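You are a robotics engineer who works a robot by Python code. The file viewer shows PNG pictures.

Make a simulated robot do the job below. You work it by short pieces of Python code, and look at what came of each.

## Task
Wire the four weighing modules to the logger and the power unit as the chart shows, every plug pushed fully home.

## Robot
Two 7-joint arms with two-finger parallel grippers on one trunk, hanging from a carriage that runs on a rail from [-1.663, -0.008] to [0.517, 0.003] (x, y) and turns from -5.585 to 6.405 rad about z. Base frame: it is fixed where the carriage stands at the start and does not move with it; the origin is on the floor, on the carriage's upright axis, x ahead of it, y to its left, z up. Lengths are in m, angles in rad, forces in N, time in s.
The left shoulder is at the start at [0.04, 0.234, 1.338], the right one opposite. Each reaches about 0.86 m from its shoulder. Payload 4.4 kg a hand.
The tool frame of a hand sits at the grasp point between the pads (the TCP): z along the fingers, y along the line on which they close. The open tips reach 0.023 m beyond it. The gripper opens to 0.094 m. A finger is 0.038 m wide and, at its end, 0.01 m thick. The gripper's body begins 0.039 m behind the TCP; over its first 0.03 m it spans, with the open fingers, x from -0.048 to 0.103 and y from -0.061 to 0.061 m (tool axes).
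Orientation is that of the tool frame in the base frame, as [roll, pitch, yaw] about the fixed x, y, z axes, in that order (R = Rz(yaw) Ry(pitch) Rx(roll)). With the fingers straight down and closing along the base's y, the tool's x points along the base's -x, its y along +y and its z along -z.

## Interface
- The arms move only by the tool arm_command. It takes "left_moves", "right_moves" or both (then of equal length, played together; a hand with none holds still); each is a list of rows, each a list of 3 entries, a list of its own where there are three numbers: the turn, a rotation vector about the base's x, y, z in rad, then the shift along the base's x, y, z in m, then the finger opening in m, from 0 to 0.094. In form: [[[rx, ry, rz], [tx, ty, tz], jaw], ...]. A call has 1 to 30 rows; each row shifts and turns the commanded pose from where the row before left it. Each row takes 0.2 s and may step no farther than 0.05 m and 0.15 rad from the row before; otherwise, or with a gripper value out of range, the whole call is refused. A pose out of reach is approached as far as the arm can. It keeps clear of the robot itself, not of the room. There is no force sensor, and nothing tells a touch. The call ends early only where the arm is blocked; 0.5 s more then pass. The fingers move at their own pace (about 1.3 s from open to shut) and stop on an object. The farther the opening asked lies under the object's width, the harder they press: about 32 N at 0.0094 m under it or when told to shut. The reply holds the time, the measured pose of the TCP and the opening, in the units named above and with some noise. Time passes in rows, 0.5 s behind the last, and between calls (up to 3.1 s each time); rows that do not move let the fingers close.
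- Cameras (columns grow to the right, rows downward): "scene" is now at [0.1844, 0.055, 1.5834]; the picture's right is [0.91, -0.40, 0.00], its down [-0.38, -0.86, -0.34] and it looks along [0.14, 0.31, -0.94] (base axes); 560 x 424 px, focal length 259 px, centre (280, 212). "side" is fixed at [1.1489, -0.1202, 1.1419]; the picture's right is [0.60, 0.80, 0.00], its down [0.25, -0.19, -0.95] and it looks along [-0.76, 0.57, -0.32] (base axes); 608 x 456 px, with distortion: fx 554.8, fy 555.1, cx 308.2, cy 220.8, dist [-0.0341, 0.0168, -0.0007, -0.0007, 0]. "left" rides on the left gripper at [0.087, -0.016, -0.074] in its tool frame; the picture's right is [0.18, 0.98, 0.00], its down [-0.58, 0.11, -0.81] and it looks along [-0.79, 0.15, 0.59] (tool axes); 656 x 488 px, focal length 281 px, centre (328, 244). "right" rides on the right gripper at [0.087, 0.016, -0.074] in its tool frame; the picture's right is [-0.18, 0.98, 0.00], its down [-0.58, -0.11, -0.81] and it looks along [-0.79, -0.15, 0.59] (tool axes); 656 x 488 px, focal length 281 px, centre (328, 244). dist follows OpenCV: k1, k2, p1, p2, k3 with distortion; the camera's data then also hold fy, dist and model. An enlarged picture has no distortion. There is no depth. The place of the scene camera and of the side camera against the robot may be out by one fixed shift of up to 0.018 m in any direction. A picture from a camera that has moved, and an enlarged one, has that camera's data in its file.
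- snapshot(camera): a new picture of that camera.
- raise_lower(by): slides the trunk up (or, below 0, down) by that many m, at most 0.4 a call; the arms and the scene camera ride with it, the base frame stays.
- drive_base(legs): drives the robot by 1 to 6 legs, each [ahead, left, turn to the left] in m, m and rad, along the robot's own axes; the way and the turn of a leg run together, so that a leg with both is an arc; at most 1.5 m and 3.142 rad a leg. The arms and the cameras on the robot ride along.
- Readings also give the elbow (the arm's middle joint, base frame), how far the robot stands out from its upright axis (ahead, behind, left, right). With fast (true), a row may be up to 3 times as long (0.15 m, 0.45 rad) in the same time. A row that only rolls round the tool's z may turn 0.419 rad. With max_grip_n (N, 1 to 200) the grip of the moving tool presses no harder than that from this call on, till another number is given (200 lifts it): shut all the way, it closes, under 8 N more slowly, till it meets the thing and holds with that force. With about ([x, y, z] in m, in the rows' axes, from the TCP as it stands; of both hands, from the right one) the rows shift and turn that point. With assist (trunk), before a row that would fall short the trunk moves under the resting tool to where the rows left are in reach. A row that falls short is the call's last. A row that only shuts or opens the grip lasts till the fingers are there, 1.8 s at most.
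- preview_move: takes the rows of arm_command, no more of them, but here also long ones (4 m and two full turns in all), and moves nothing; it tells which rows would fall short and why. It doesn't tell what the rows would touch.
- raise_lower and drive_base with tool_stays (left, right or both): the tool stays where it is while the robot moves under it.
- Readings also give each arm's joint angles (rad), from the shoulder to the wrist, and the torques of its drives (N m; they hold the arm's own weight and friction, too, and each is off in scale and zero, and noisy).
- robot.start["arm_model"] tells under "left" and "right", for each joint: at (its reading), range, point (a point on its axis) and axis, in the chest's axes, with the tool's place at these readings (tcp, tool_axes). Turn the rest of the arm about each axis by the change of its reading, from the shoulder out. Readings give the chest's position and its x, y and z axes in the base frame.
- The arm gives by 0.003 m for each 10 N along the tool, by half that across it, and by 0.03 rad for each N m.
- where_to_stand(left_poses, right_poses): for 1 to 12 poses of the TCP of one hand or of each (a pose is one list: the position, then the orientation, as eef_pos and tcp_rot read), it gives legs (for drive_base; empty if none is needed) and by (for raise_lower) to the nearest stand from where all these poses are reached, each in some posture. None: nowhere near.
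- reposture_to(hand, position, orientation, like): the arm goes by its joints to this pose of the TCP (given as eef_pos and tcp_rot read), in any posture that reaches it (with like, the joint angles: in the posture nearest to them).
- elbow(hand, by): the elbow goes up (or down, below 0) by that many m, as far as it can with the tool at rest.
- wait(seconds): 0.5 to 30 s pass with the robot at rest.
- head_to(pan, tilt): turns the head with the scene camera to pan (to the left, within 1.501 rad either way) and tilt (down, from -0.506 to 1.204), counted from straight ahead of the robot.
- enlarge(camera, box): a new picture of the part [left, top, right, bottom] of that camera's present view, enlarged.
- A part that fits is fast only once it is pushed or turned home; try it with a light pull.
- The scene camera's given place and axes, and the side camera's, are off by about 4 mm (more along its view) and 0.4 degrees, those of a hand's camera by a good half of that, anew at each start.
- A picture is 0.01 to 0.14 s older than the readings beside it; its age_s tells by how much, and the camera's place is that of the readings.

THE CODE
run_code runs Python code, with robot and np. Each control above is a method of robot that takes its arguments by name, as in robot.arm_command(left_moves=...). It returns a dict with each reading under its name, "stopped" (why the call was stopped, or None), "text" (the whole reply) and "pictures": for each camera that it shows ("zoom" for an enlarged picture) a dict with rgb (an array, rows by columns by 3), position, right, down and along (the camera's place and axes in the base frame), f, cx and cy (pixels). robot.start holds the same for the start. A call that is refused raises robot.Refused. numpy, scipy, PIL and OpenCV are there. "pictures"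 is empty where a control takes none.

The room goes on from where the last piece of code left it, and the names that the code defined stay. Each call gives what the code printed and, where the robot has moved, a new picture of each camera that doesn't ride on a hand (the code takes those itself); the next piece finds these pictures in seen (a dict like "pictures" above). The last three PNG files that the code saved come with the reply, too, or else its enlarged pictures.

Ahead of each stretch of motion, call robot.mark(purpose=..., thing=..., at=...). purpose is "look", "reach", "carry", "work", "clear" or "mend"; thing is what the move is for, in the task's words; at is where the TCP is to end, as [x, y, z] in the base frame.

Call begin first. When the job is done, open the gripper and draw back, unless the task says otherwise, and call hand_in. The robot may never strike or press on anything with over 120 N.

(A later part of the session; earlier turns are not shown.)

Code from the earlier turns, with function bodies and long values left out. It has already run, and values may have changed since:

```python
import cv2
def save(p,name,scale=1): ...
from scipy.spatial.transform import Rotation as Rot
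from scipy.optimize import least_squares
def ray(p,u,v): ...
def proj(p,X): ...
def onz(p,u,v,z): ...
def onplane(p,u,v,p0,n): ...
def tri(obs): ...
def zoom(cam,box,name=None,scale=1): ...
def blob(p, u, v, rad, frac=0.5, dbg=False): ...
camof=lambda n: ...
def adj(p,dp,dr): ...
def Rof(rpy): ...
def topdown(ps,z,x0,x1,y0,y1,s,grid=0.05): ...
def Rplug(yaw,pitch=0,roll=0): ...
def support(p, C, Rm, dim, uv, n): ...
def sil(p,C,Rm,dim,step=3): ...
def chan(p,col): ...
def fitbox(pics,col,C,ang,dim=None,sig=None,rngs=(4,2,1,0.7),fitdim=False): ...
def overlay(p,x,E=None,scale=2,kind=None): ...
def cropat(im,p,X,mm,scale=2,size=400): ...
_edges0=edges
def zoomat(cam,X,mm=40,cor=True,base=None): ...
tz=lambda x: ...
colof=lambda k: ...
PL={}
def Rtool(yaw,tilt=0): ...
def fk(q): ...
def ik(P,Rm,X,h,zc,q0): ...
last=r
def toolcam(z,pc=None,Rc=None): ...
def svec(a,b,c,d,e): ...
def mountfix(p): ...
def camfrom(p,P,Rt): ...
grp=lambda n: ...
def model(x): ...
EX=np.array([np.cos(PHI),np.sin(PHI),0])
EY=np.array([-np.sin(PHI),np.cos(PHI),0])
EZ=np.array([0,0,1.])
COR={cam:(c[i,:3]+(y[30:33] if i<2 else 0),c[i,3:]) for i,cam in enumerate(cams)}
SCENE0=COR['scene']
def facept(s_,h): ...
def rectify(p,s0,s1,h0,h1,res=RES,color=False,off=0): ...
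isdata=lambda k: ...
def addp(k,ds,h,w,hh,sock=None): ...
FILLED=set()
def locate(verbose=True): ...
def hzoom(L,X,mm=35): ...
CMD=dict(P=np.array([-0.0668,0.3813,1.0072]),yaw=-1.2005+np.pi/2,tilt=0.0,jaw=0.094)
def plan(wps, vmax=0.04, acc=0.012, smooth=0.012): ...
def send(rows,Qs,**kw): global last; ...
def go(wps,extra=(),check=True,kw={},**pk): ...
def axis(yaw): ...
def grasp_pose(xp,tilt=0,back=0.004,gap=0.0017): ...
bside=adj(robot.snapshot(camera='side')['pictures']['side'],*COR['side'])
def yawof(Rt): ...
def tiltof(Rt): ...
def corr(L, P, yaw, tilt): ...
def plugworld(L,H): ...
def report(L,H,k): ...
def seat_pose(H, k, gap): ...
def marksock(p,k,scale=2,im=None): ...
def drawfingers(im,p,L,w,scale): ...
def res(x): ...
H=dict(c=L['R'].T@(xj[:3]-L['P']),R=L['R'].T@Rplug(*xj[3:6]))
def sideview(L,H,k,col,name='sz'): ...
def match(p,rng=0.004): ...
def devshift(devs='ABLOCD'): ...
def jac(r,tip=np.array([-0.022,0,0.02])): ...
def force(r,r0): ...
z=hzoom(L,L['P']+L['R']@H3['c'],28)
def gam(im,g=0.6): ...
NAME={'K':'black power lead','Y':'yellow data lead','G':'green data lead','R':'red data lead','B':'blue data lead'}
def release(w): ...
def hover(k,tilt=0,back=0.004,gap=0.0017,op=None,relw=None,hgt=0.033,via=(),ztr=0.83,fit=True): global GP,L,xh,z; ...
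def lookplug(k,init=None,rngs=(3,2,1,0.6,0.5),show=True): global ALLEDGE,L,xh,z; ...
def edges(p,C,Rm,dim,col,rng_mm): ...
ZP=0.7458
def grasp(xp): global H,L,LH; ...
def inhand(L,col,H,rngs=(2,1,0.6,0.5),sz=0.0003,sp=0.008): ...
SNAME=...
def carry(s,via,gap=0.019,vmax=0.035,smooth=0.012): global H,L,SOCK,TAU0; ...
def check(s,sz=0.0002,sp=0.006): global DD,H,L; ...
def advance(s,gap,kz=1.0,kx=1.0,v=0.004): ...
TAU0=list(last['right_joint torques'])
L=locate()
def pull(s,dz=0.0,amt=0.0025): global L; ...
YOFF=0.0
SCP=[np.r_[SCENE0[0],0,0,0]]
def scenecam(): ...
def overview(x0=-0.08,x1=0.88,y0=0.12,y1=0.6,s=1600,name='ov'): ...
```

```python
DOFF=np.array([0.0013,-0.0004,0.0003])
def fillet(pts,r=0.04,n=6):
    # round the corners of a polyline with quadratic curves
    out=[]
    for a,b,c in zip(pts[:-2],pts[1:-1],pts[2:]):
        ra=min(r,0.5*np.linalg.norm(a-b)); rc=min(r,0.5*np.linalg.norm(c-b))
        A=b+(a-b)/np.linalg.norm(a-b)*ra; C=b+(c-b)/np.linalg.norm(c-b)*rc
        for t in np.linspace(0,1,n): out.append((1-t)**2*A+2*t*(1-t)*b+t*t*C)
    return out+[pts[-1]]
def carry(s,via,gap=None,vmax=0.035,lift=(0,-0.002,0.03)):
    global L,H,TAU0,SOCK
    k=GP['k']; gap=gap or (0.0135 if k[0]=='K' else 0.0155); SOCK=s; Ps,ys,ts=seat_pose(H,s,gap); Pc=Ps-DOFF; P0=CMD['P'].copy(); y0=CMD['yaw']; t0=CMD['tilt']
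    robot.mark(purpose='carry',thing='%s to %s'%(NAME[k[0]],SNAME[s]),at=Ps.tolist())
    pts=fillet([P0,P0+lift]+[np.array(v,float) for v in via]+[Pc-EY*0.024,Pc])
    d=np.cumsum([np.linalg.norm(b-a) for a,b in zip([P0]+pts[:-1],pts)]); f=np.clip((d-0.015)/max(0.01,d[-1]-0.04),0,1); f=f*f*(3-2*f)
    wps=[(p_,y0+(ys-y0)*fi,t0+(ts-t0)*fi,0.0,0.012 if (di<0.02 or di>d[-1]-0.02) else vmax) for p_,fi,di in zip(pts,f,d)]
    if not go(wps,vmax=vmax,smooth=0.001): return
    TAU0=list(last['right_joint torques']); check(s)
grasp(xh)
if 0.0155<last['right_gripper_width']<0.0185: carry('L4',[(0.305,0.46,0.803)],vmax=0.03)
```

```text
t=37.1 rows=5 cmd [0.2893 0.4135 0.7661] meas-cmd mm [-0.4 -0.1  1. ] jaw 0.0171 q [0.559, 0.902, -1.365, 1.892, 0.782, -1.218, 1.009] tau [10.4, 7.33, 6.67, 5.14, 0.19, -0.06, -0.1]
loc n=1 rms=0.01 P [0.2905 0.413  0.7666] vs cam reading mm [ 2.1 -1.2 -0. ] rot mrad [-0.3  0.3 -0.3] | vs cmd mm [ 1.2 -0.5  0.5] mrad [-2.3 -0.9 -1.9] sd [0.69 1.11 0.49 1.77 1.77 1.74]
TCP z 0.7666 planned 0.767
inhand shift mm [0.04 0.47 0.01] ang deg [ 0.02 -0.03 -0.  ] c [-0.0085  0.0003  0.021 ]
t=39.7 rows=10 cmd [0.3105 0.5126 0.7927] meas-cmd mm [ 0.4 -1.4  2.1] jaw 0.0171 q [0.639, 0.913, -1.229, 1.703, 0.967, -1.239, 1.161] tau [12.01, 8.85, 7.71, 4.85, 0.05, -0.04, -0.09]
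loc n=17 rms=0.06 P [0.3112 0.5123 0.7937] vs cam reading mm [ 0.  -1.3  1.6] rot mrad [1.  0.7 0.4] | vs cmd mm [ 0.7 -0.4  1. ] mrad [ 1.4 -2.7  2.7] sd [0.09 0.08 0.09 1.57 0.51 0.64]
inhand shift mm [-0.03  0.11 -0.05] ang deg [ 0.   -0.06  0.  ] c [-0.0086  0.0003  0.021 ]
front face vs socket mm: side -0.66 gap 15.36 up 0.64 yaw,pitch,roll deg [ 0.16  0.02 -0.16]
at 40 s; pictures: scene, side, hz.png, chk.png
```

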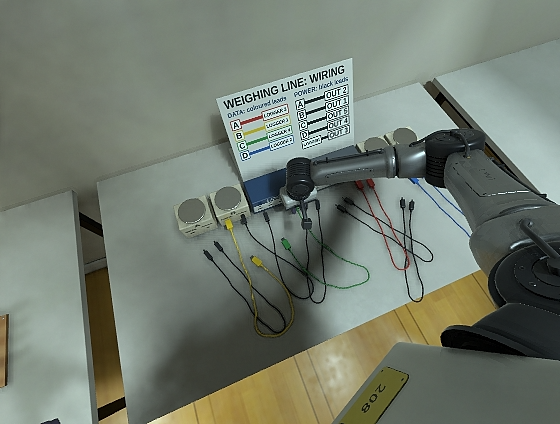

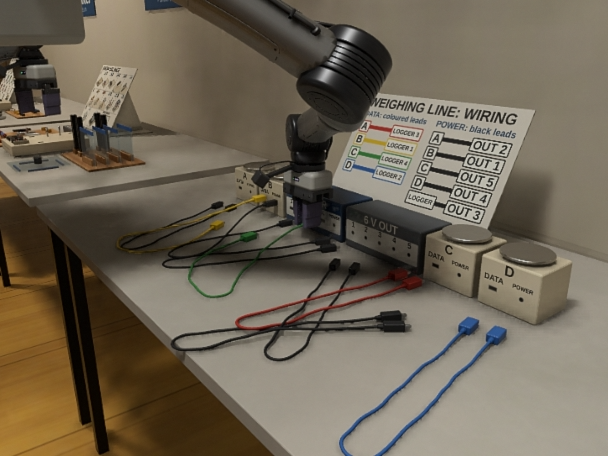

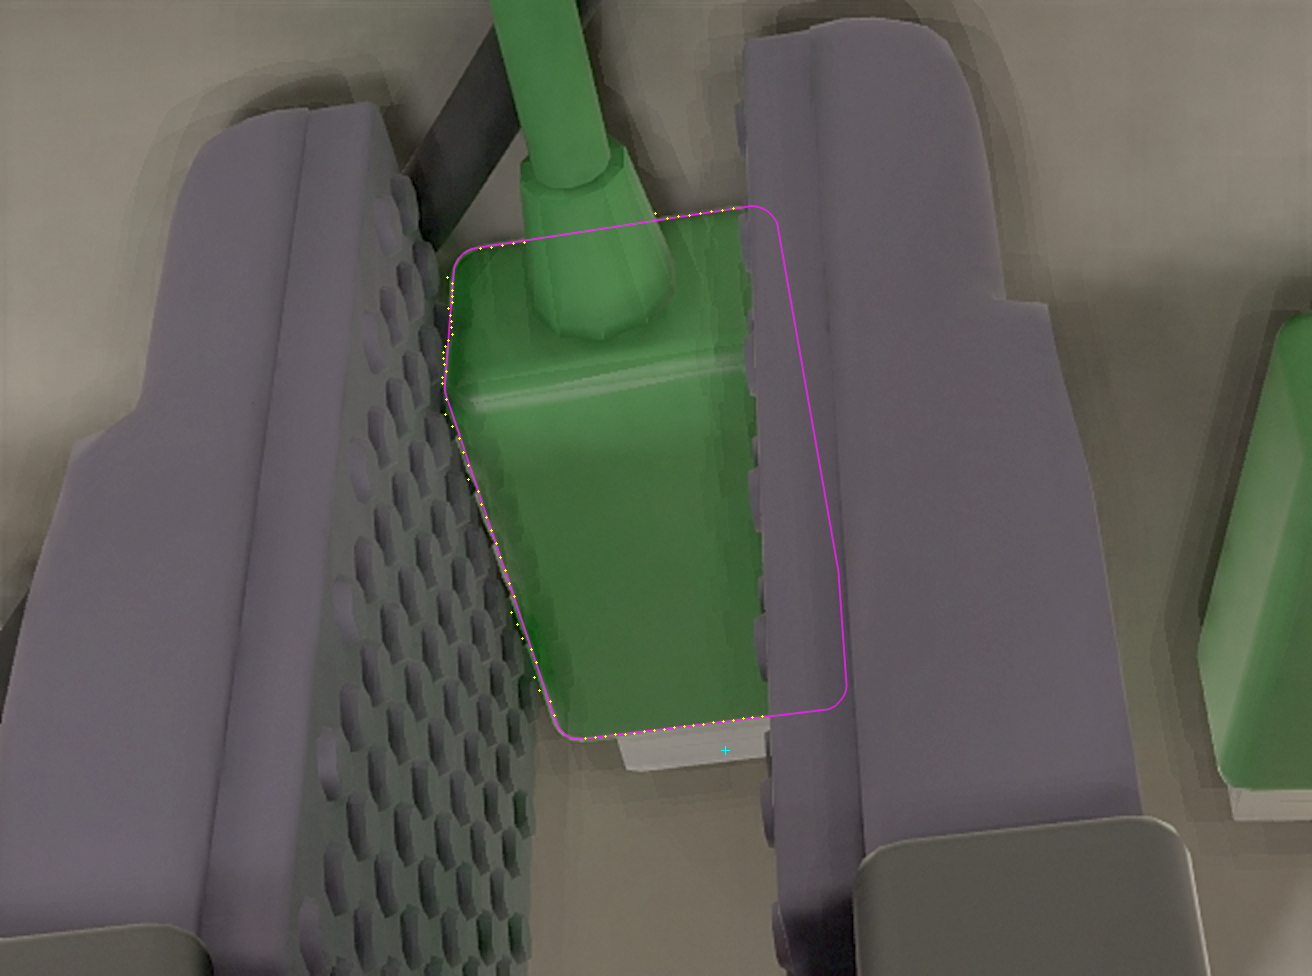

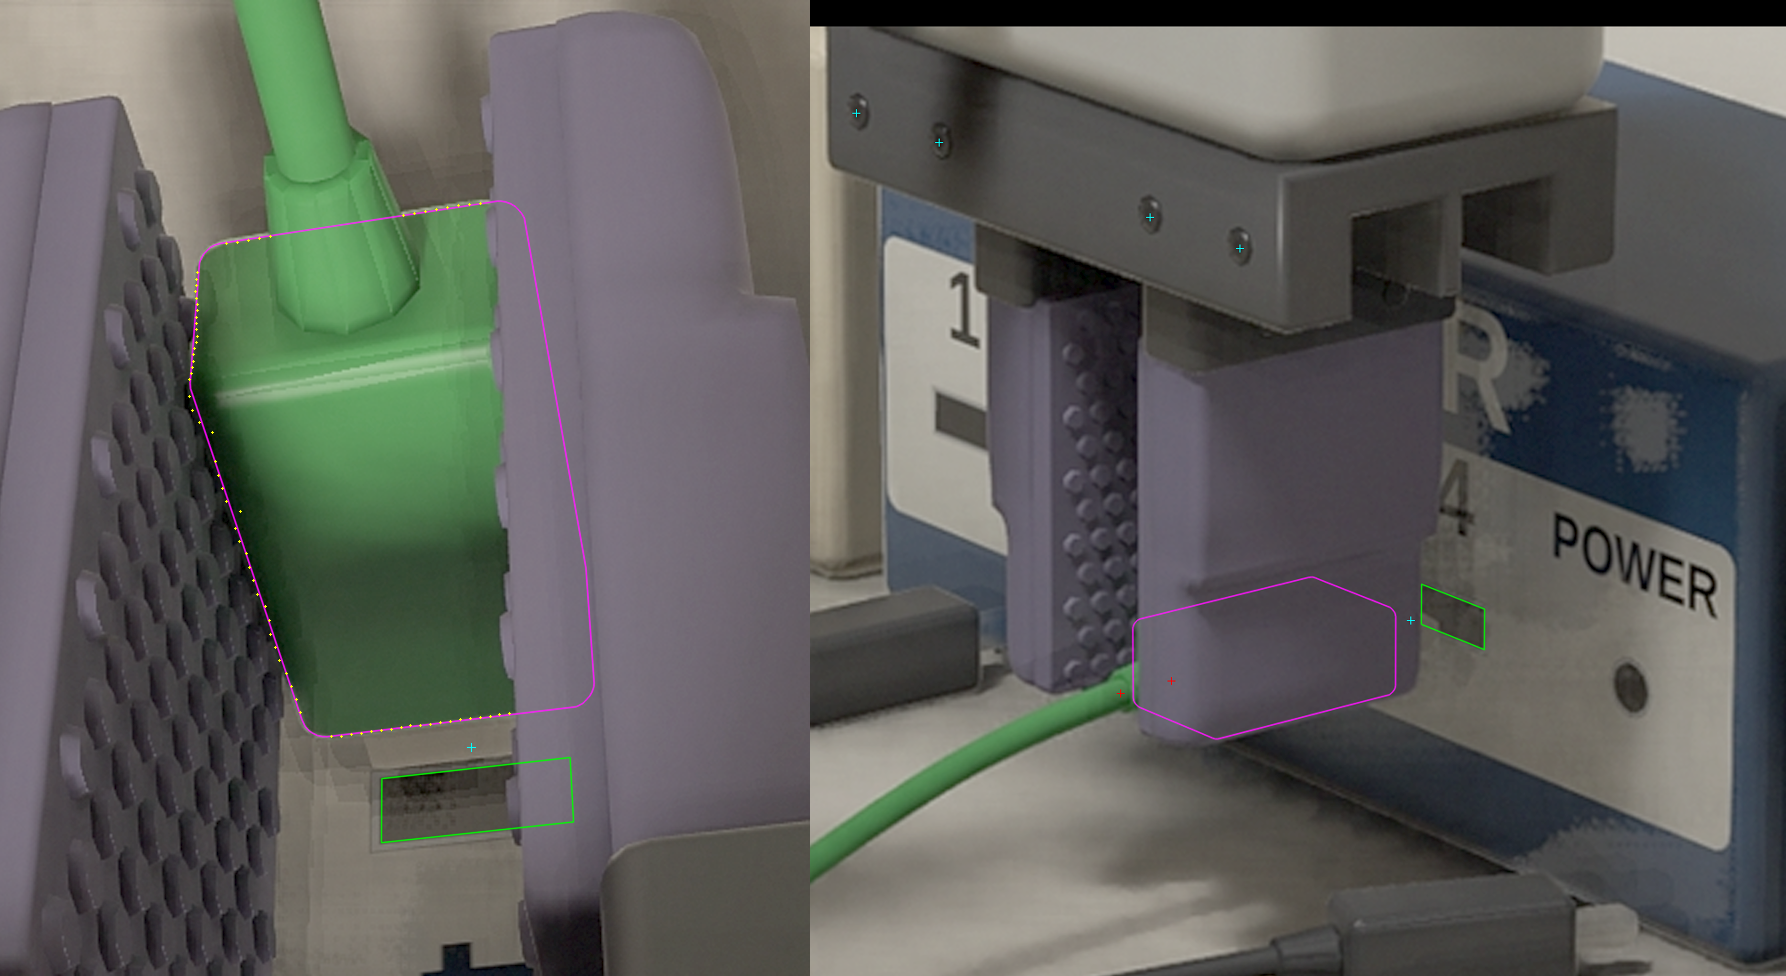

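```python
def seat(s,over=0.0095,kz=1.0,kx=1.0,dz=0.0008):
    global YOFF
    d,e=DD; YOFF=(L['P']-CMD['P'])@EY
    robot.mark(purpose='work',thing='%s plug into %s'%(NAME[GP['k'][0]],SNAME[s]),at=seat_pose(H,s,0)[0].tolist())
    P1=CMD['P']-kx*d[0]*EX-kz*d[2]*EZ; y,t=CMD['yaw'],CMD['tilt']
    if not go([(P1+EY*0.0012,y,t,0,0.0025),(P1+EY*(d[1]-0.006),y,t,0,0.004),(P1+EY*(d[1]+over)+EZ*dz,y,t,0,0.005)],smooth=0.0004): return False
    force(last,TAU0); FILLED.add(s); check(s,sz=0.0001,sp=0.003)
    if DD[0][1]>0.0004: print('NOT HOME'); return False
    g=DD[0][1]; pull(s,dz=dz,amt=0.0022)
    print('moved under pull mm %.2f'%((DD[0][1]-g)*1000)); return DD[0][1]-g<0.0004
ok=seat('L4')
if ok:
    PL['K3a'][:4]=[0.3499,0.5202,ZP,-0.385]
    hover('K3a',tilt=np.radians(8),back=0.0115,relw=0.026)
```

```text
t=41.2 rows=6 cmd [0.3111 0.5375 0.7929] meas-cmd mm [-0.6 -9.4  0.7] jaw 0.017 q [0.663, 0.89, -1.218, 1.634, 1.005, -1.244, 1.101] tau [17.81, 9.59, 11.13, -1.32, -2.45, 1.29, -0.22]
force N [-0.7 18.3 -9.5] resid [ 1.09 -1.46  0.14 -1.14  0.13 -0.2  -0.12]
loc n=20 rms=0.08 P [0.3114 0.5284 0.7932] vs cam reading mm [ 1.  -1.9  0.2] rot mrad [ 0.9  1.7 -1.3] | vs cmd mm [ 0.3 -9.2  0.3] mrad [-10.8  -2.7   3.6] sd [0.07 0.07 0.07 1.55 0.51 0.6 ]
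inhand shift mm [-0.01 -0.01 -0.01] ang deg [ 0.   -0.01 -0.  ] c [-0.0086  0.0003  0.021 ]
front face vs socket mm: side -0.43 gap -0.47 up -0.18 yaw,pitch,roll deg [ 0.21 -0.7  -0.16]
t=42.1 rows=3 cmd [0.3111 0.5265 0.7921] meas-cmd mm [-0.6  1.4  1.2] jaw 0.017 q [0.653, 0.895, -1.218, 1.651, 0.986, -1.237, 1.117] tau [11.65, 8.59, 7.21, 5.0, 0.46, -0.21, -0.1]
force N [ 0.1 -2.1  0.7] resid [ 0.36  0.01  0.   -0.37  0.1   0.01 -0.01]
loc n=20 rms=0.08 P [0.3114 0.5281 0.7929] vs cam reading mm [ 1.5 -1.4  1.5] rot mrad [ 0.8 -0.2 -0.1] | vs cmd mm [0.3 1.5 0.8] mrad [ 1.7 -1.3  3.8] sd [0.07 0.07 0.07 1.55 0.5  0.6 ]
inhand shift mm [-0.01 -0.   -0.01] ang deg [ 0.01 -0.01 -0.  ] c [-0.0086  0.0003  0.021 ]
front face vs socket mm: side -0.45 gap -0.47 up -0.16 yaw,pitch,roll deg [ 0.23  0.01 -0.08]
moved under pull mm -0.00
t=43.0 rows=1 cmd [0.3111 0.5265 0.7921] meas-cmd mm [ 1.3 -0.4  0.6] jaw 0.0257 q [0.651, 0.897, -1.218, 1.655, 0.984, -1.237, 1.121] tau [12.75, 8.62, 7.74, 4.37, 0.16, -0.05, -0.11]
t=44.9 rows=8 cmd [0.3416 0.5034 0.7995] meas-cmd mm [-0.1  0.4  0.6] jaw 0.0199 q [0.527, 0.984, -1.155, 1.817, 0.771, -1.244, 1.628] tau [10.33, 10.26, 7.09, 4.44, -0.01, 0.0, -0.23]
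loc n=17 rms=0.06 P [0.3426 0.5028 0.7993] vs cam reading mm [ 0.8 -2.3  1.4] rot mrad [ 0.3 -0.8 -1.3] | vs cmd mm [ 1.  -0.6 -0.3] mrad [-2.3  1.5 -0.1] sd [0.06 0.11 0.1  1.69 0.26 0.37]
K3a fit [0.3494 0.5196 0.746 ] yaw -22.0 inl 84 moved mm [-0.5 -0.6  0.2]
at 45 s; pictures: scene, side, chk.png, hz.png
```

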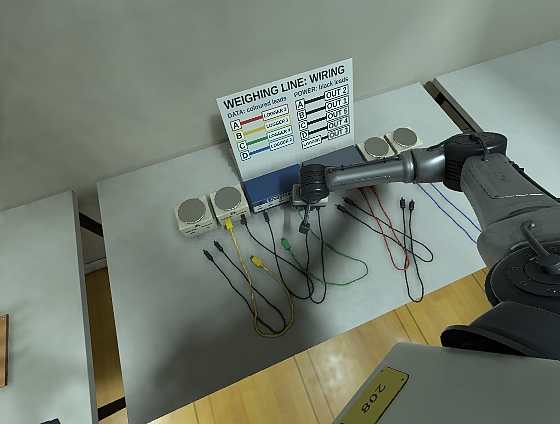

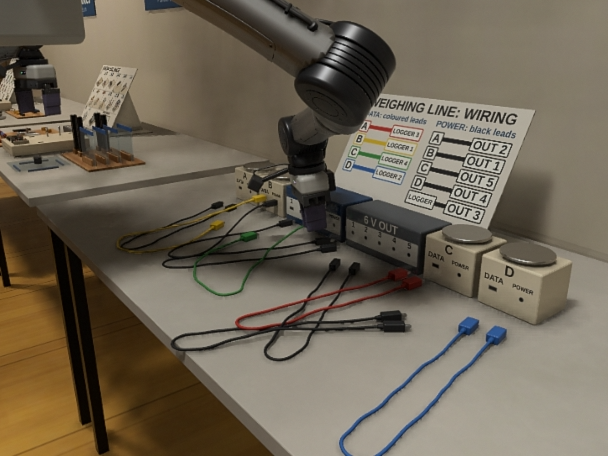

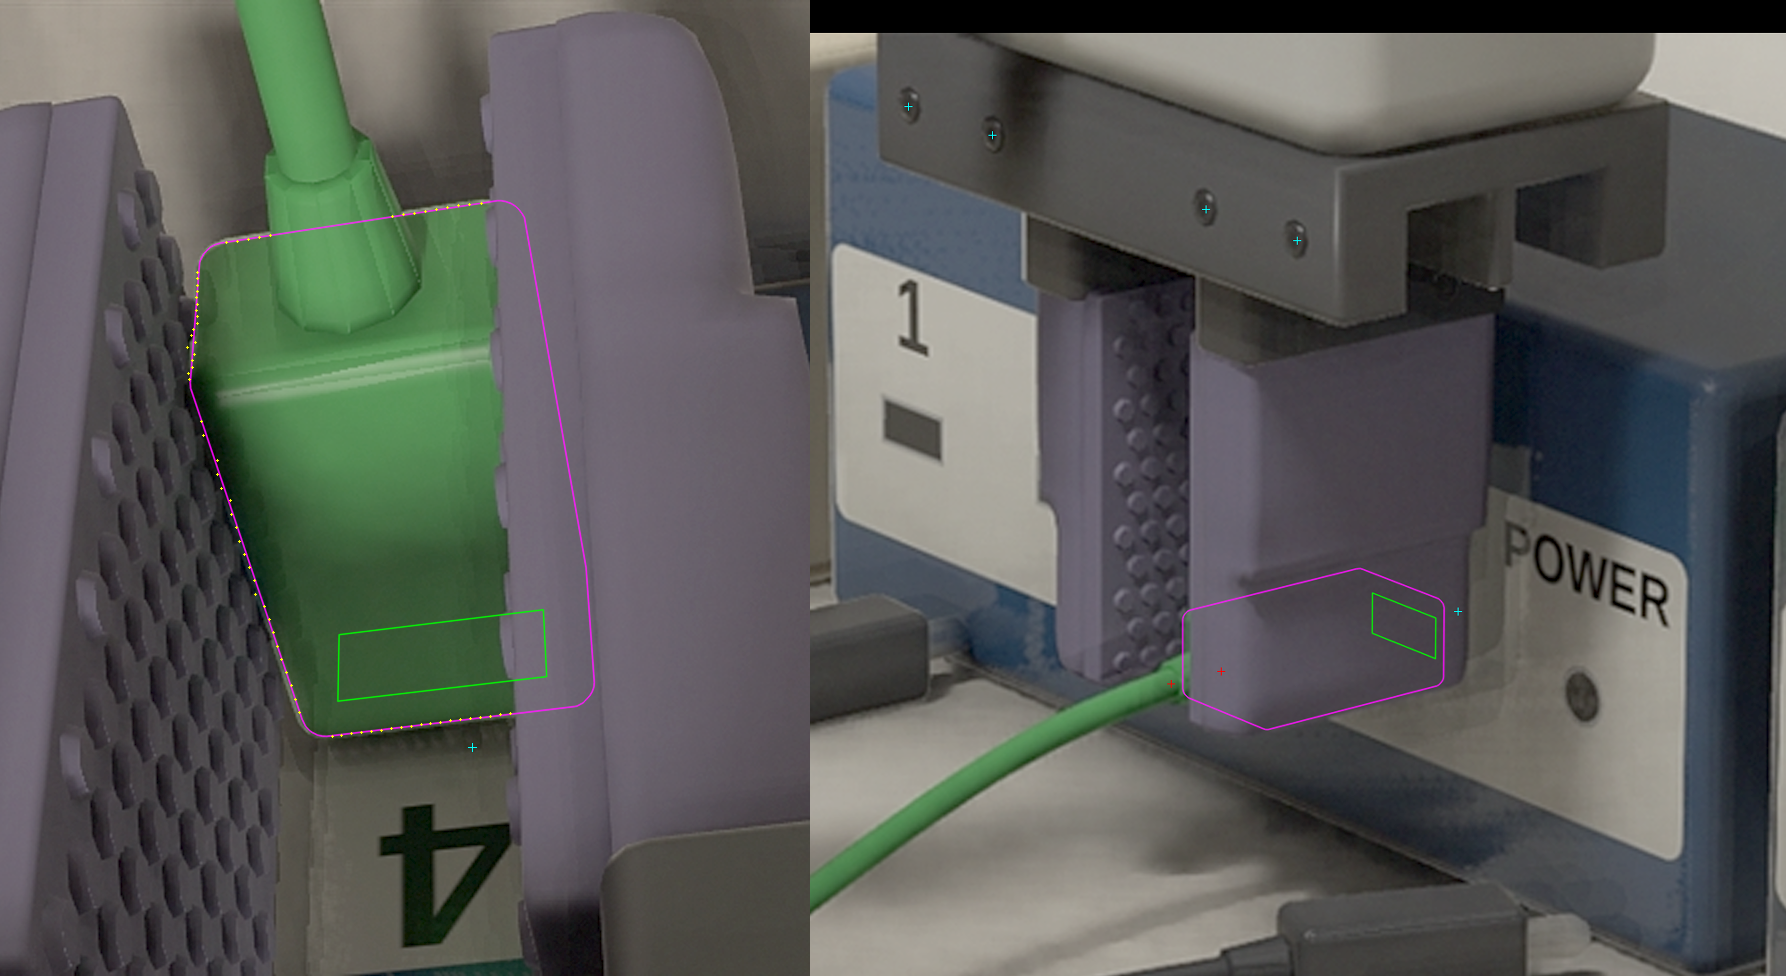

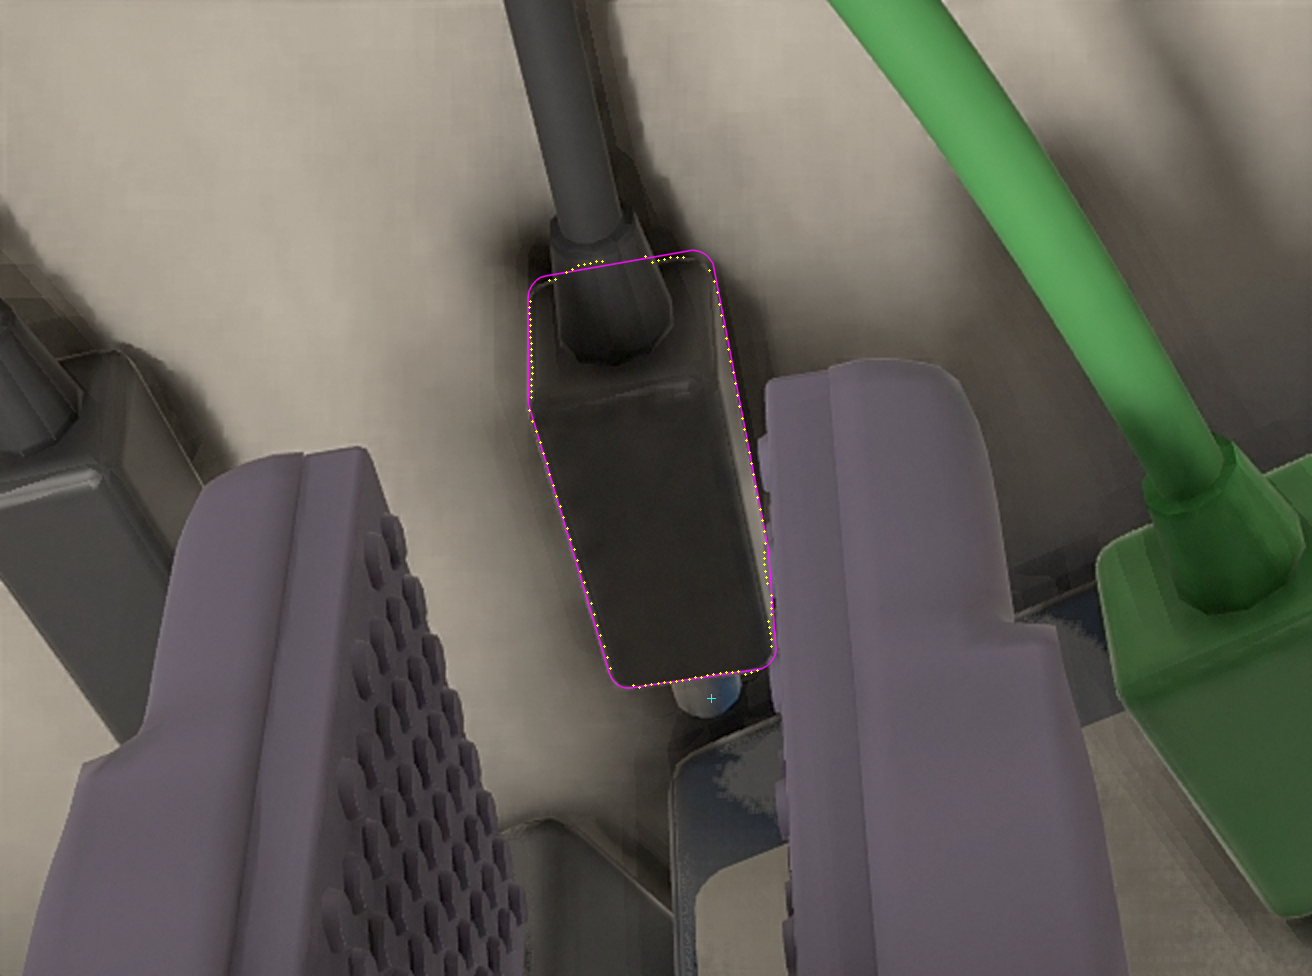

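```python
G=grasp_pose(xh,GP['tilt'],GP['back'],GP['gap']); Rg=Rtool(xh[3],GP['tilt'])
for u,v,zc in((1185,480,0.772),(1080,300,0.7705),(990,160,0.768),(885,0,0.764)):
    X=onz(z,u/2,v/2,zc); print(X,Rg.T@(X-G))
zs_=zoomat('side',np.array([0.315,0.49,0.765]),base=bside); save(gam(zs_['rgb']),'sz',1.5)
```

```text
[0.3117 0.5136 0.772 ] [ 0.0004  0.0327 -0.0053]
[0.3121 0.5    0.7705] [ 0.013   0.0272 -0.0055]
[0.3131 0.4916 0.768 ] [ 0.0206  0.0232 -0.0041]
[0.3145 0.4837 0.764 ] [ 0.0279  0.0189 -0.0011]
at 45 s; pictures: sz.png
```

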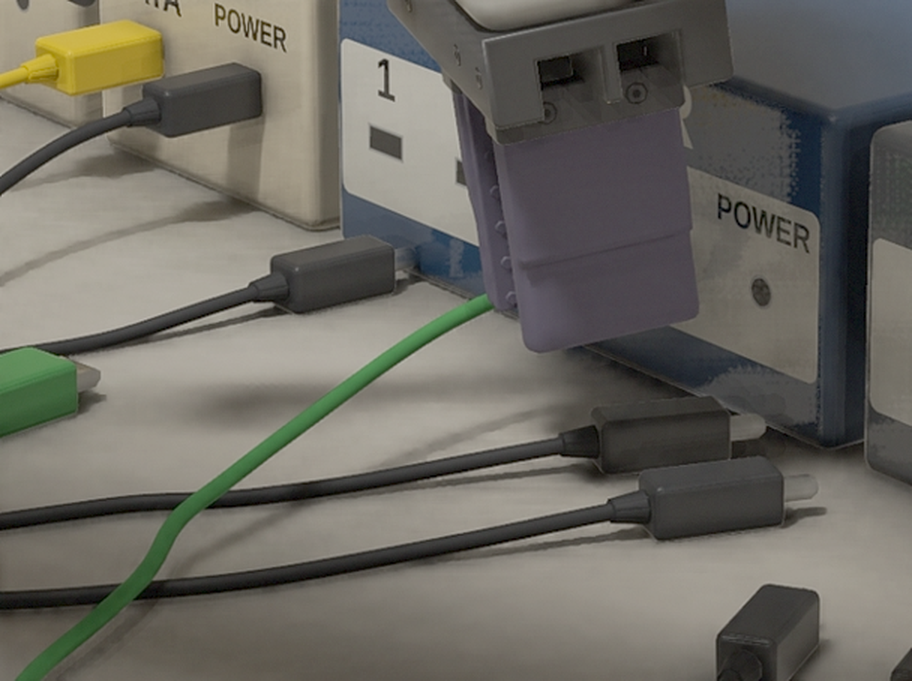

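```python
def carry(s,via,gap=None,vmax=0.035,lift=(0,-0.002,0.03),run=0.024,r=0.04):
    global L,H,TAU0,SOCK
    k=GP['k']; gap=gap or (0.0135 if k[0]=='K' else 0.0155); SOCK=s; Ps,ys,ts=seat_pose(H,s,gap); Pc=Ps-DOFF; P0=CMD['P'].copy(); y0=CMD['yaw']; t0=CMD['tilt']
    robot.mark(purpose='carry',thing='%s to %s'%(NAME[k[0]],SNAME[s]),at=Ps.tolist())
    pts=fillet([P0,P0+lift]+[np.array(v,float) for v in via]+[Pc-EY*run,Pc],r)
    d=np.cumsum([np.linalg.norm(b-a) for a,b in zip([P0]+pts[:-1],pts)]); f=np.clip((d-0.008)/max(0.01,d[-1]-0.008-run*0.7),0,1); f=f*f*(3-2*f)
    wps=[(p_,y0+(ys-y0)*fi,t0+(ts-t0)*fi,0.0,0.012 if (di<0.02 or di>d[-1]-0.02) else vmax) for p_,fi,di in zip(pts,f,d)]
    if not go(wps,vmax=vmax,smooth=0.001): return
    TAU0=list(last['right_joint torques']); check(s)
GP['op']=0.0168
grasp(xh)
if 0.0105<last['right_gripper_width']<0.013: carry('Lp',[],vmax=0.02,lift=(0.001,-0.006,0.018),run=0.014)
```

```text
t=46.7 rows=5 cmd [0.3415 0.503  0.7671] meas-cmd mm [ 0.5 -0.3  0.7] jaw 0.0118 q [0.513, 0.941, -1.19, 1.733, 0.735, -1.183, 1.627] tau [10.93, 9.3, 7.37, 4.83, -0.06, -0.1, -0.06]
loc n=2 rms=0.05 P [0.3421 0.5029 0.7676] vs cam reading mm [ 1.2 -1.2  0.7] rot mrad [-0.  -0.2  0.1] | vs cmd mm [ 0.6 -0.1  0.6] mrad [-1.3 -0.6 -2. ] sd [0.17 1.01 0.42 1.8  1.77 1.79]
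TCP z 0.7676 planned 0.7668
inhand shift mm [-0.07 -0.58 -0.09] ang deg [ 0.03 -0.11 -0.02] c [-0.0146  0.0004  0.0237]
t=49.8 rows=13 cmd [0.3466 0.5053 0.793 ] meas-cmd mm [-1.1 -1.3  1.9] jaw 0.0117 q [0.564, 1.014, -1.23, 1.81, 0.78, -1.134, 1.262] tau [10.69, 9.16, 7.41, 3.67, -0.04, -0.1, -0.18]
loc n=22 rms=0.07 P [0.3467 0.5042 0.7941] vs cam reading mm [ 1.  -1.5  0.3] rot mrad [1.  0.7 0.4] | vs cmd mm [ 0.  -1.   1.1] mrad [ 1.8 -1.5 -1.2] sd [0.09 0.06 0.08 1.55 0.35 0.55]
inhand shift mm [-0.1   0.4  -0.17] ang deg [ 0.01 -0.18 -0.01] c [-0.015   0.0005  0.0239]
front face vs socket mm: side -1.31 gap 13.71 up 0.61 yaw,pitch,roll deg [-0.06 -0.08 -0.05]
at 50 s; pictures: scene, side, hz.png, chk.png
```

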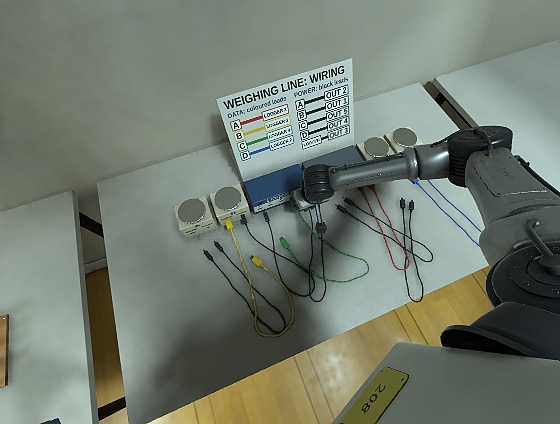

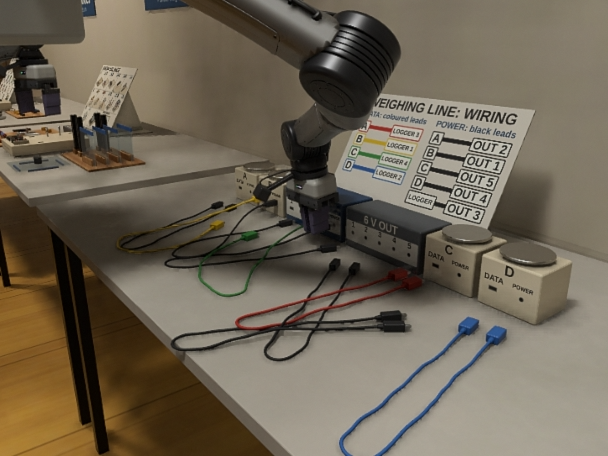

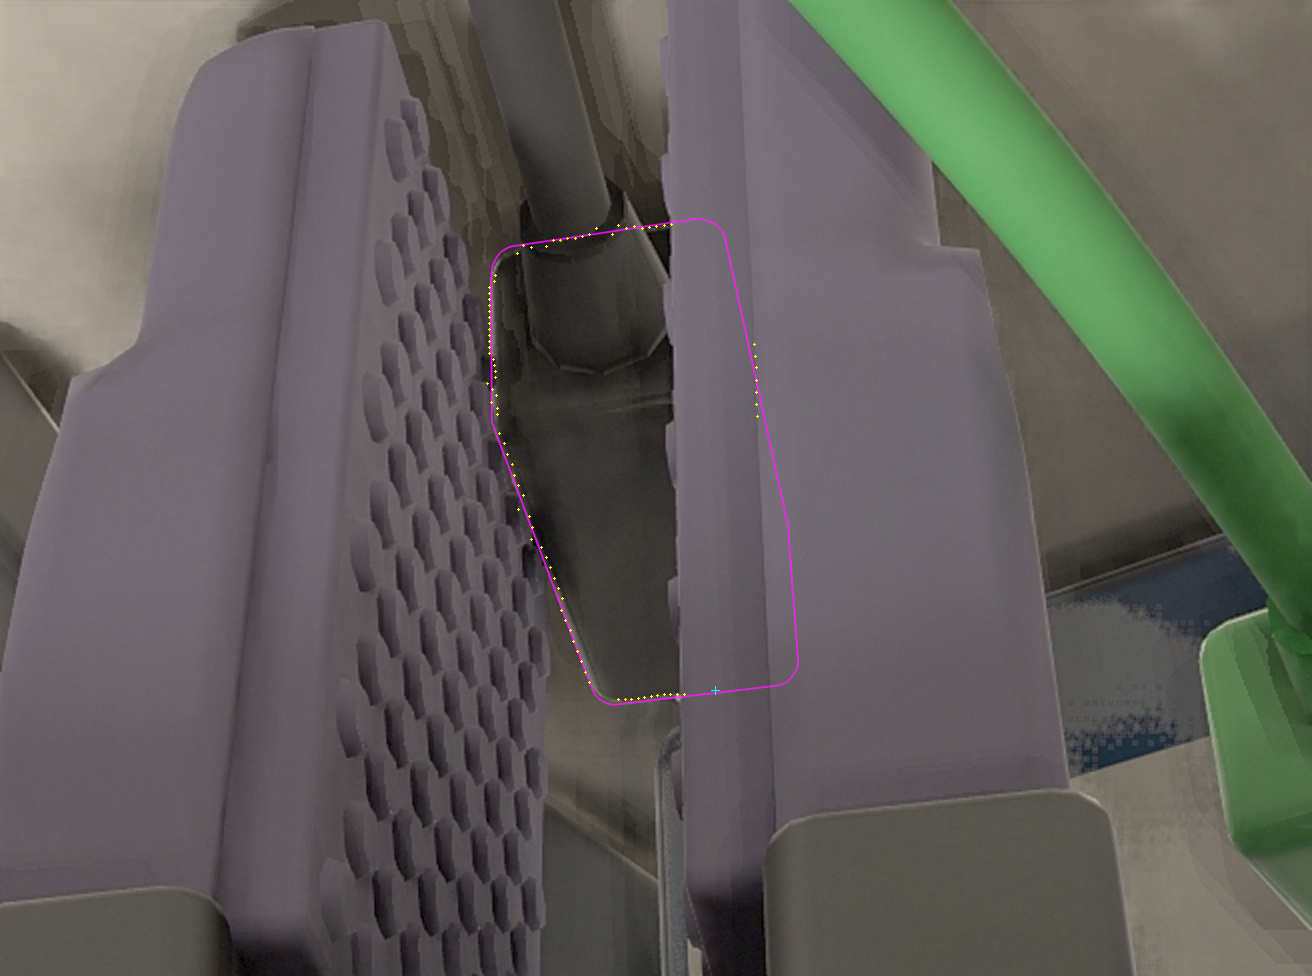

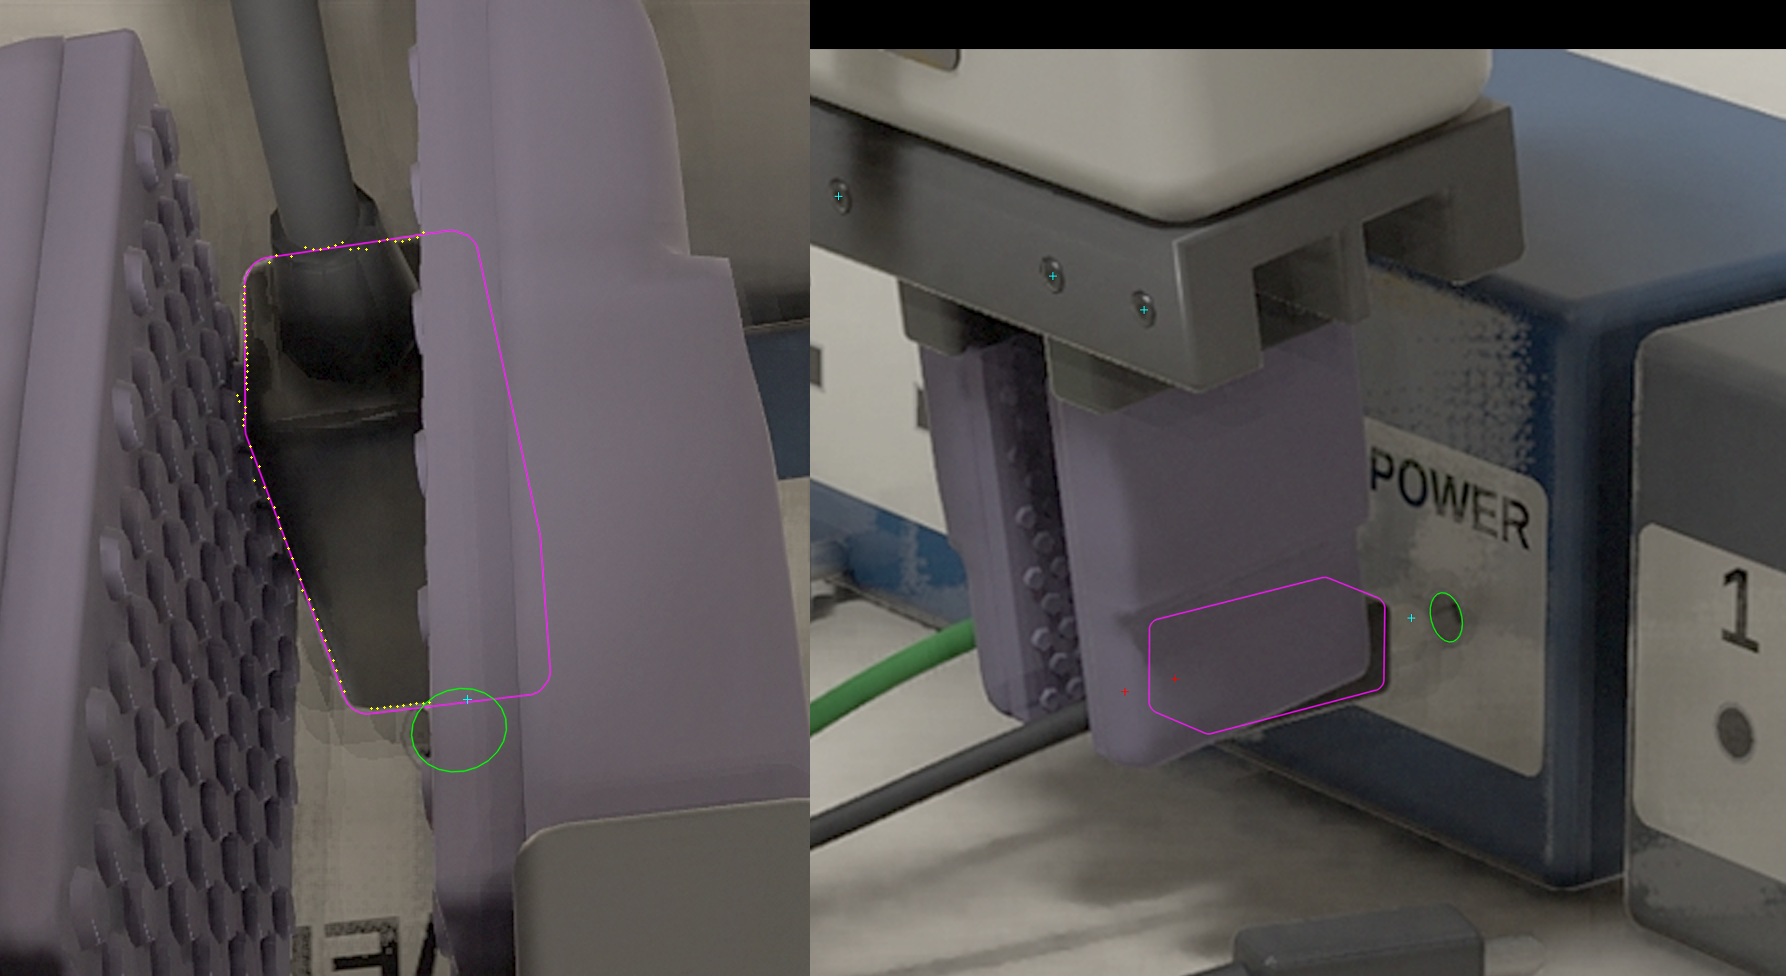

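```python
_edges2=edges
def edges(p,C,Rm,dim,col,rng_mm):
    e,n,ppm=(_edges0 if p.get('pol') else _edges2)(p,C,Rm,dim,col,rng_mm)
    if 'occ' in p and len(e):
        ok=np.array([cv2.pointPolygonTest(p['occ'],(float(a[0]),float(a[1])),True)<-0.6*ppm for a in e]); e,n=e[ok],n[ok]
    return e,n,ppm
def fingerpoly(p,P,Rt,w):
    sg=np.sign((Rt.T@(p['position']-P))[1]); Q=[[x_,sg*(w/2+t),z_] for x_ in(-0.0187,0.0187) for t in(0,0.0095) for z_ in(-0.03,0.0228)]
    return cv2.convexHull(proj(p,P+np.array(Q)@Rt.T).astype(np.float32))
def both(L,H,col,sz=0.0008,sp=0.005):
    C,Rm=plugworld(L,H); w=0.0128 if col=='k' else 0.018
    z=hzoom(L,C,28); zs_=zoomat('side',C,base=bside); zs_['pol']=True
    for p in(z,zs_): p['occ']=fingerpoly(p,L['P'],L['R'],w)
    xj,E=fitbox([z,zs_],col,C,Rot.from_matrix(Rm).as_euler('ZXY'),sig=[0.0001,0.003,sz,0.002,sp,0.002],rngs=(1.5,1,0.6,0.5))
    ns=sum(len(e) for p,_,e in E if p is zs_)
    print('both: shift mm',((xj[:3]-C)*1000).round(2),'side pts',ns)
    return dict(c=L['R'].T@(xj[:3]-L['P']),R=L['R'].T@Rplug(*xj[3:6])),ns,overlay(z,xj,E),z
def check(s,sz=0.0002,sp=0.004,side=False):
    global L,H,DD
    col=colof(GP['k']); L=locate(); H['c'][1]=0.0002; ns=0
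    if side:
        H2,ns,im,z=both(L,H,col)
        if ns>=5: H=H2
    if ns<5: H,im=inhand(L,col,H,rngs=(1.5,1,0.6,0.5),sz=sz,sp=sp); z=hzoom(L,L['P']+L['R']@H['c'],28)
    DD=report(L,H,s); a=marksock(z,s,im=gam(im)); b=sideview(L,H,s,col,None)
    save(np.hstack([a[:,250:1060],b]),'chk')
check('Lp',side=True)
```

```text
loc n=22 rms=0.07 P [0.3467 0.5042 0.7941] vs cam reading mm [ 1.  -1.5  0.3] rot mrad [1.  0.7 0.4] | vs cmd mm [ 0.  -1.   1.1] mrad [ 1.8 -1.5 -1.2] sd [0.09 0.06 0.08 1.55 0.35 0.55]
both: shift mm [-0.11  0.8  -0.69] side pts 14
front face vs socket mm: side -1.15 gap 12.91 up -0.10 yaw,pitch,roll deg [-0.06 -0.15 -0.05]
at 50 s; pictures: chk.png
```

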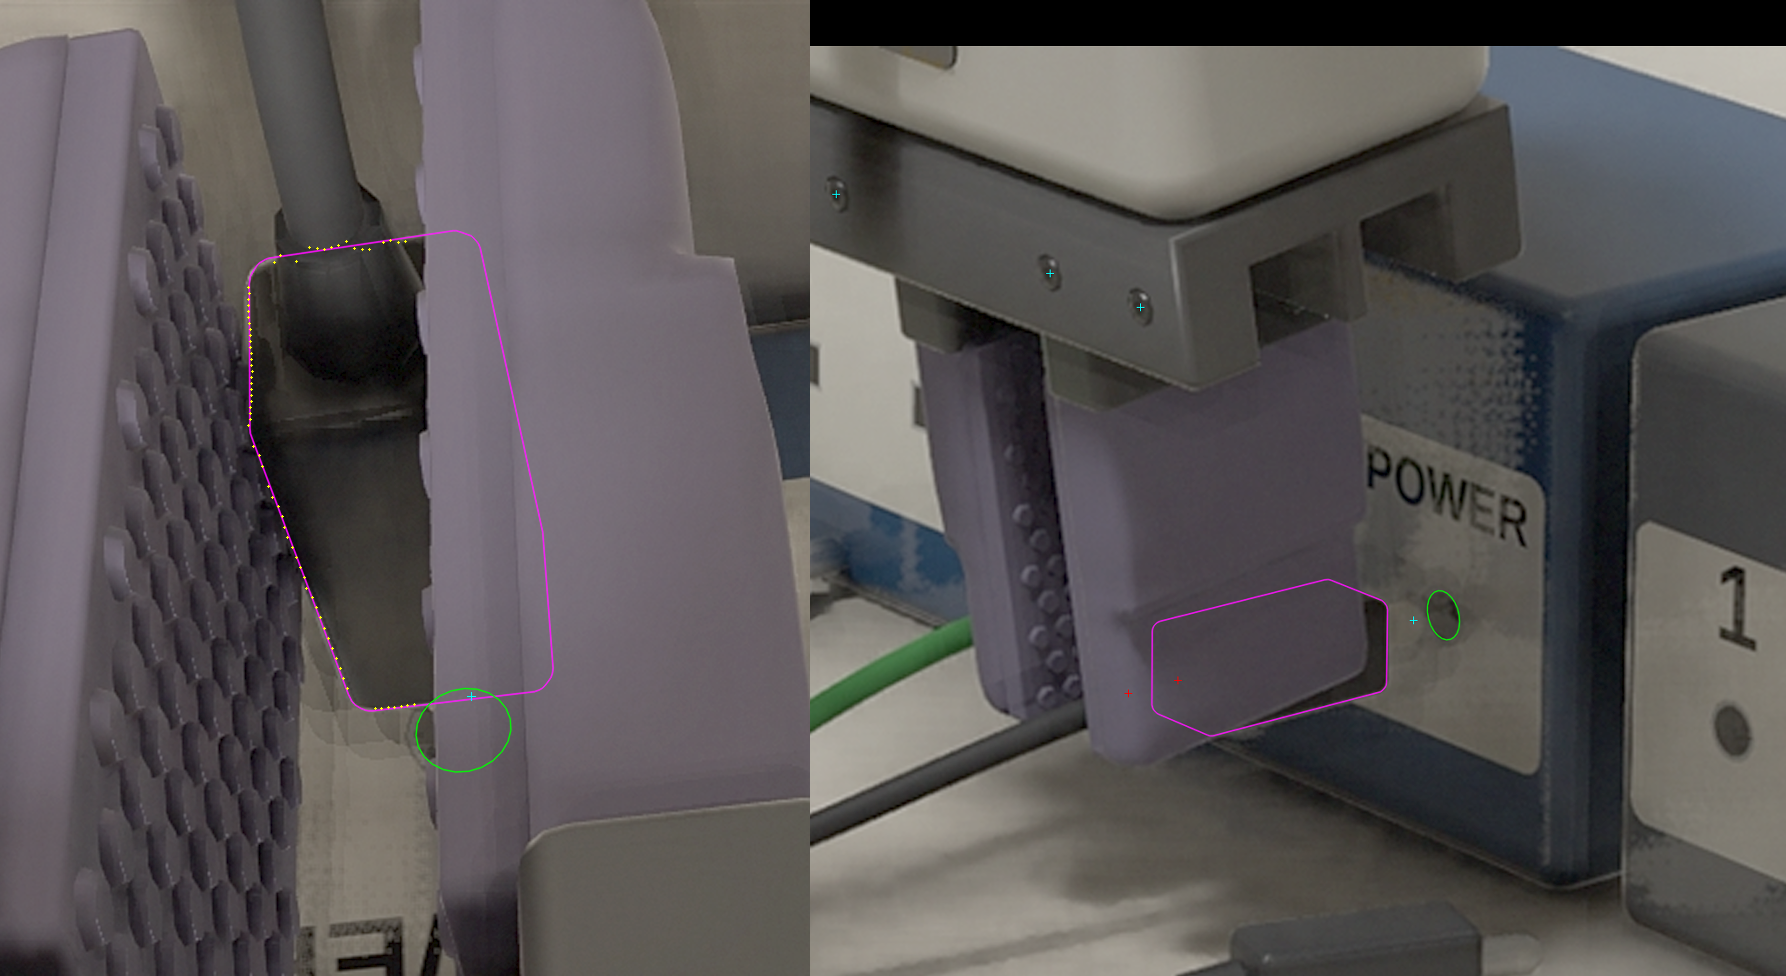

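```python
ok=seat('Lp')
if ok:
    hover('K1b',back=0.007,relw=0.020,ztr=0.845)
```

```text
t=51.3 rows=6 cmd [0.3477 0.5277 0.7939] meas-cmd mm [-1.5 -9.9  2.1] jaw 0.0117 q [0.586, 1.004, -1.22, 1.761, 0.824, -1.133, 1.206] tau [15.45, 12.18, 11.43, -0.51, -2.35, 0.51, -0.09]
force N [ 1.6 15.3 -4. ] resid [-0.44 -0.08  0.03  0.27 -0.1  -0.01  0.05]
loc n=23 rms=0.05 P [0.3477 0.5176 0.7944] vs cam reading mm [ 0.5 -0.9  0.5] rot mrad [-0.1  0.2  1.8] | vs cmd mm [ -0.  -10.1   0.5] mrad [-6.5  0.2  2. ] sd [0.07 0.06 0.07 1.53 0.38 0.53]
inhand shift mm [-0.08 -0.02 -0.03] ang deg [ 0.   -0.02  0.  ] c [-0.0157  0.0003  0.0247]
front face vs socket mm: side -0.22 gap -0.23 up -0.07 yaw,pitch,roll deg [ 0.13 -0.64  0.05]
t=52.2 rows=3 cmd [0.3477 0.5164 0.7931] meas-cmd mm [-1.6  1.2  2.6] jaw 0.0117 q [0.574, 1.005, -1.22, 1.773, 0.805, -1.129, 1.225] tau [10.51, 10.21, 7.12, 3.94, 0.12, -0.33, -0.07]
force N [ 1.3 -1.8  2. ] resid [ 0.09  0.34 -0.13  0.01  0.03  0.07  0.08]
loc n=23 rms=0.05 P [0.3476 0.5173 0.7941] vs cam reading mm [ 0.7 -0.9  2. ] rot mrad [ 0.5  0.3 -0. ] | vs cmd mm [-0.1  0.9  1. ] mrad [2.5 0.3 0.4] sd [0.07 0.06 0.07 1.53 0.37 0.53]
inhand shift mm [-0.09  0.04 -0.03] ang deg [-0.01 -0.01  0.  ] c [-0.0157  0.0003  0.0247]
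front face vs socket mm: side -0.22 gap -0.21 up -0.11 yaw,pitch,roll deg [ 0.03 -0.14  0.06]
moved under pull mm 0.03
t=53.0 rows=1 cmd [0.3477 0.5164 0.7931] meas-cmd mm [-0.3 -1.1  1.9] jaw 0.0198 q [0.572, 1.007, -1.22, 1.775, 0.803, -1.127, 1.227] tau [10.14, 9.74, 7.49, 4.3, 0.0, -0.05, -0.11]
t=56.0 rows=13 cmd [0.047  0.4773 0.7971] meas-cmd mm [ 1.4  0.  -0.9] jaw 0.0198 q [0.815, 0.314, -1.349, 1.389, 0.876, -1.408, 1.061] tau [16.26, -0.23, 7.33, 5.43, 0.04, -0.03, -0.03]
loc n=4 rms=0.02 P [0.0492 0.4786 0.7965] vs cam reading mm [ 0.8 -0.9  0.7] rot mrad [-0.  -0.2  0. ] | vs cmd mm [ 2.2  1.3 -0.6] mrad [-2.5 -2.9 -7.2] sd [0.26 0.49 0.33 1.78 1.46 1.67]
K1b fit [0.0438 0.4883 0.746 ] yaw 20.6 inl 66 moved mm [-0.6  1.2 -0.2]
at 56 s; pictures: scene, side, chk.png, hz.png
```

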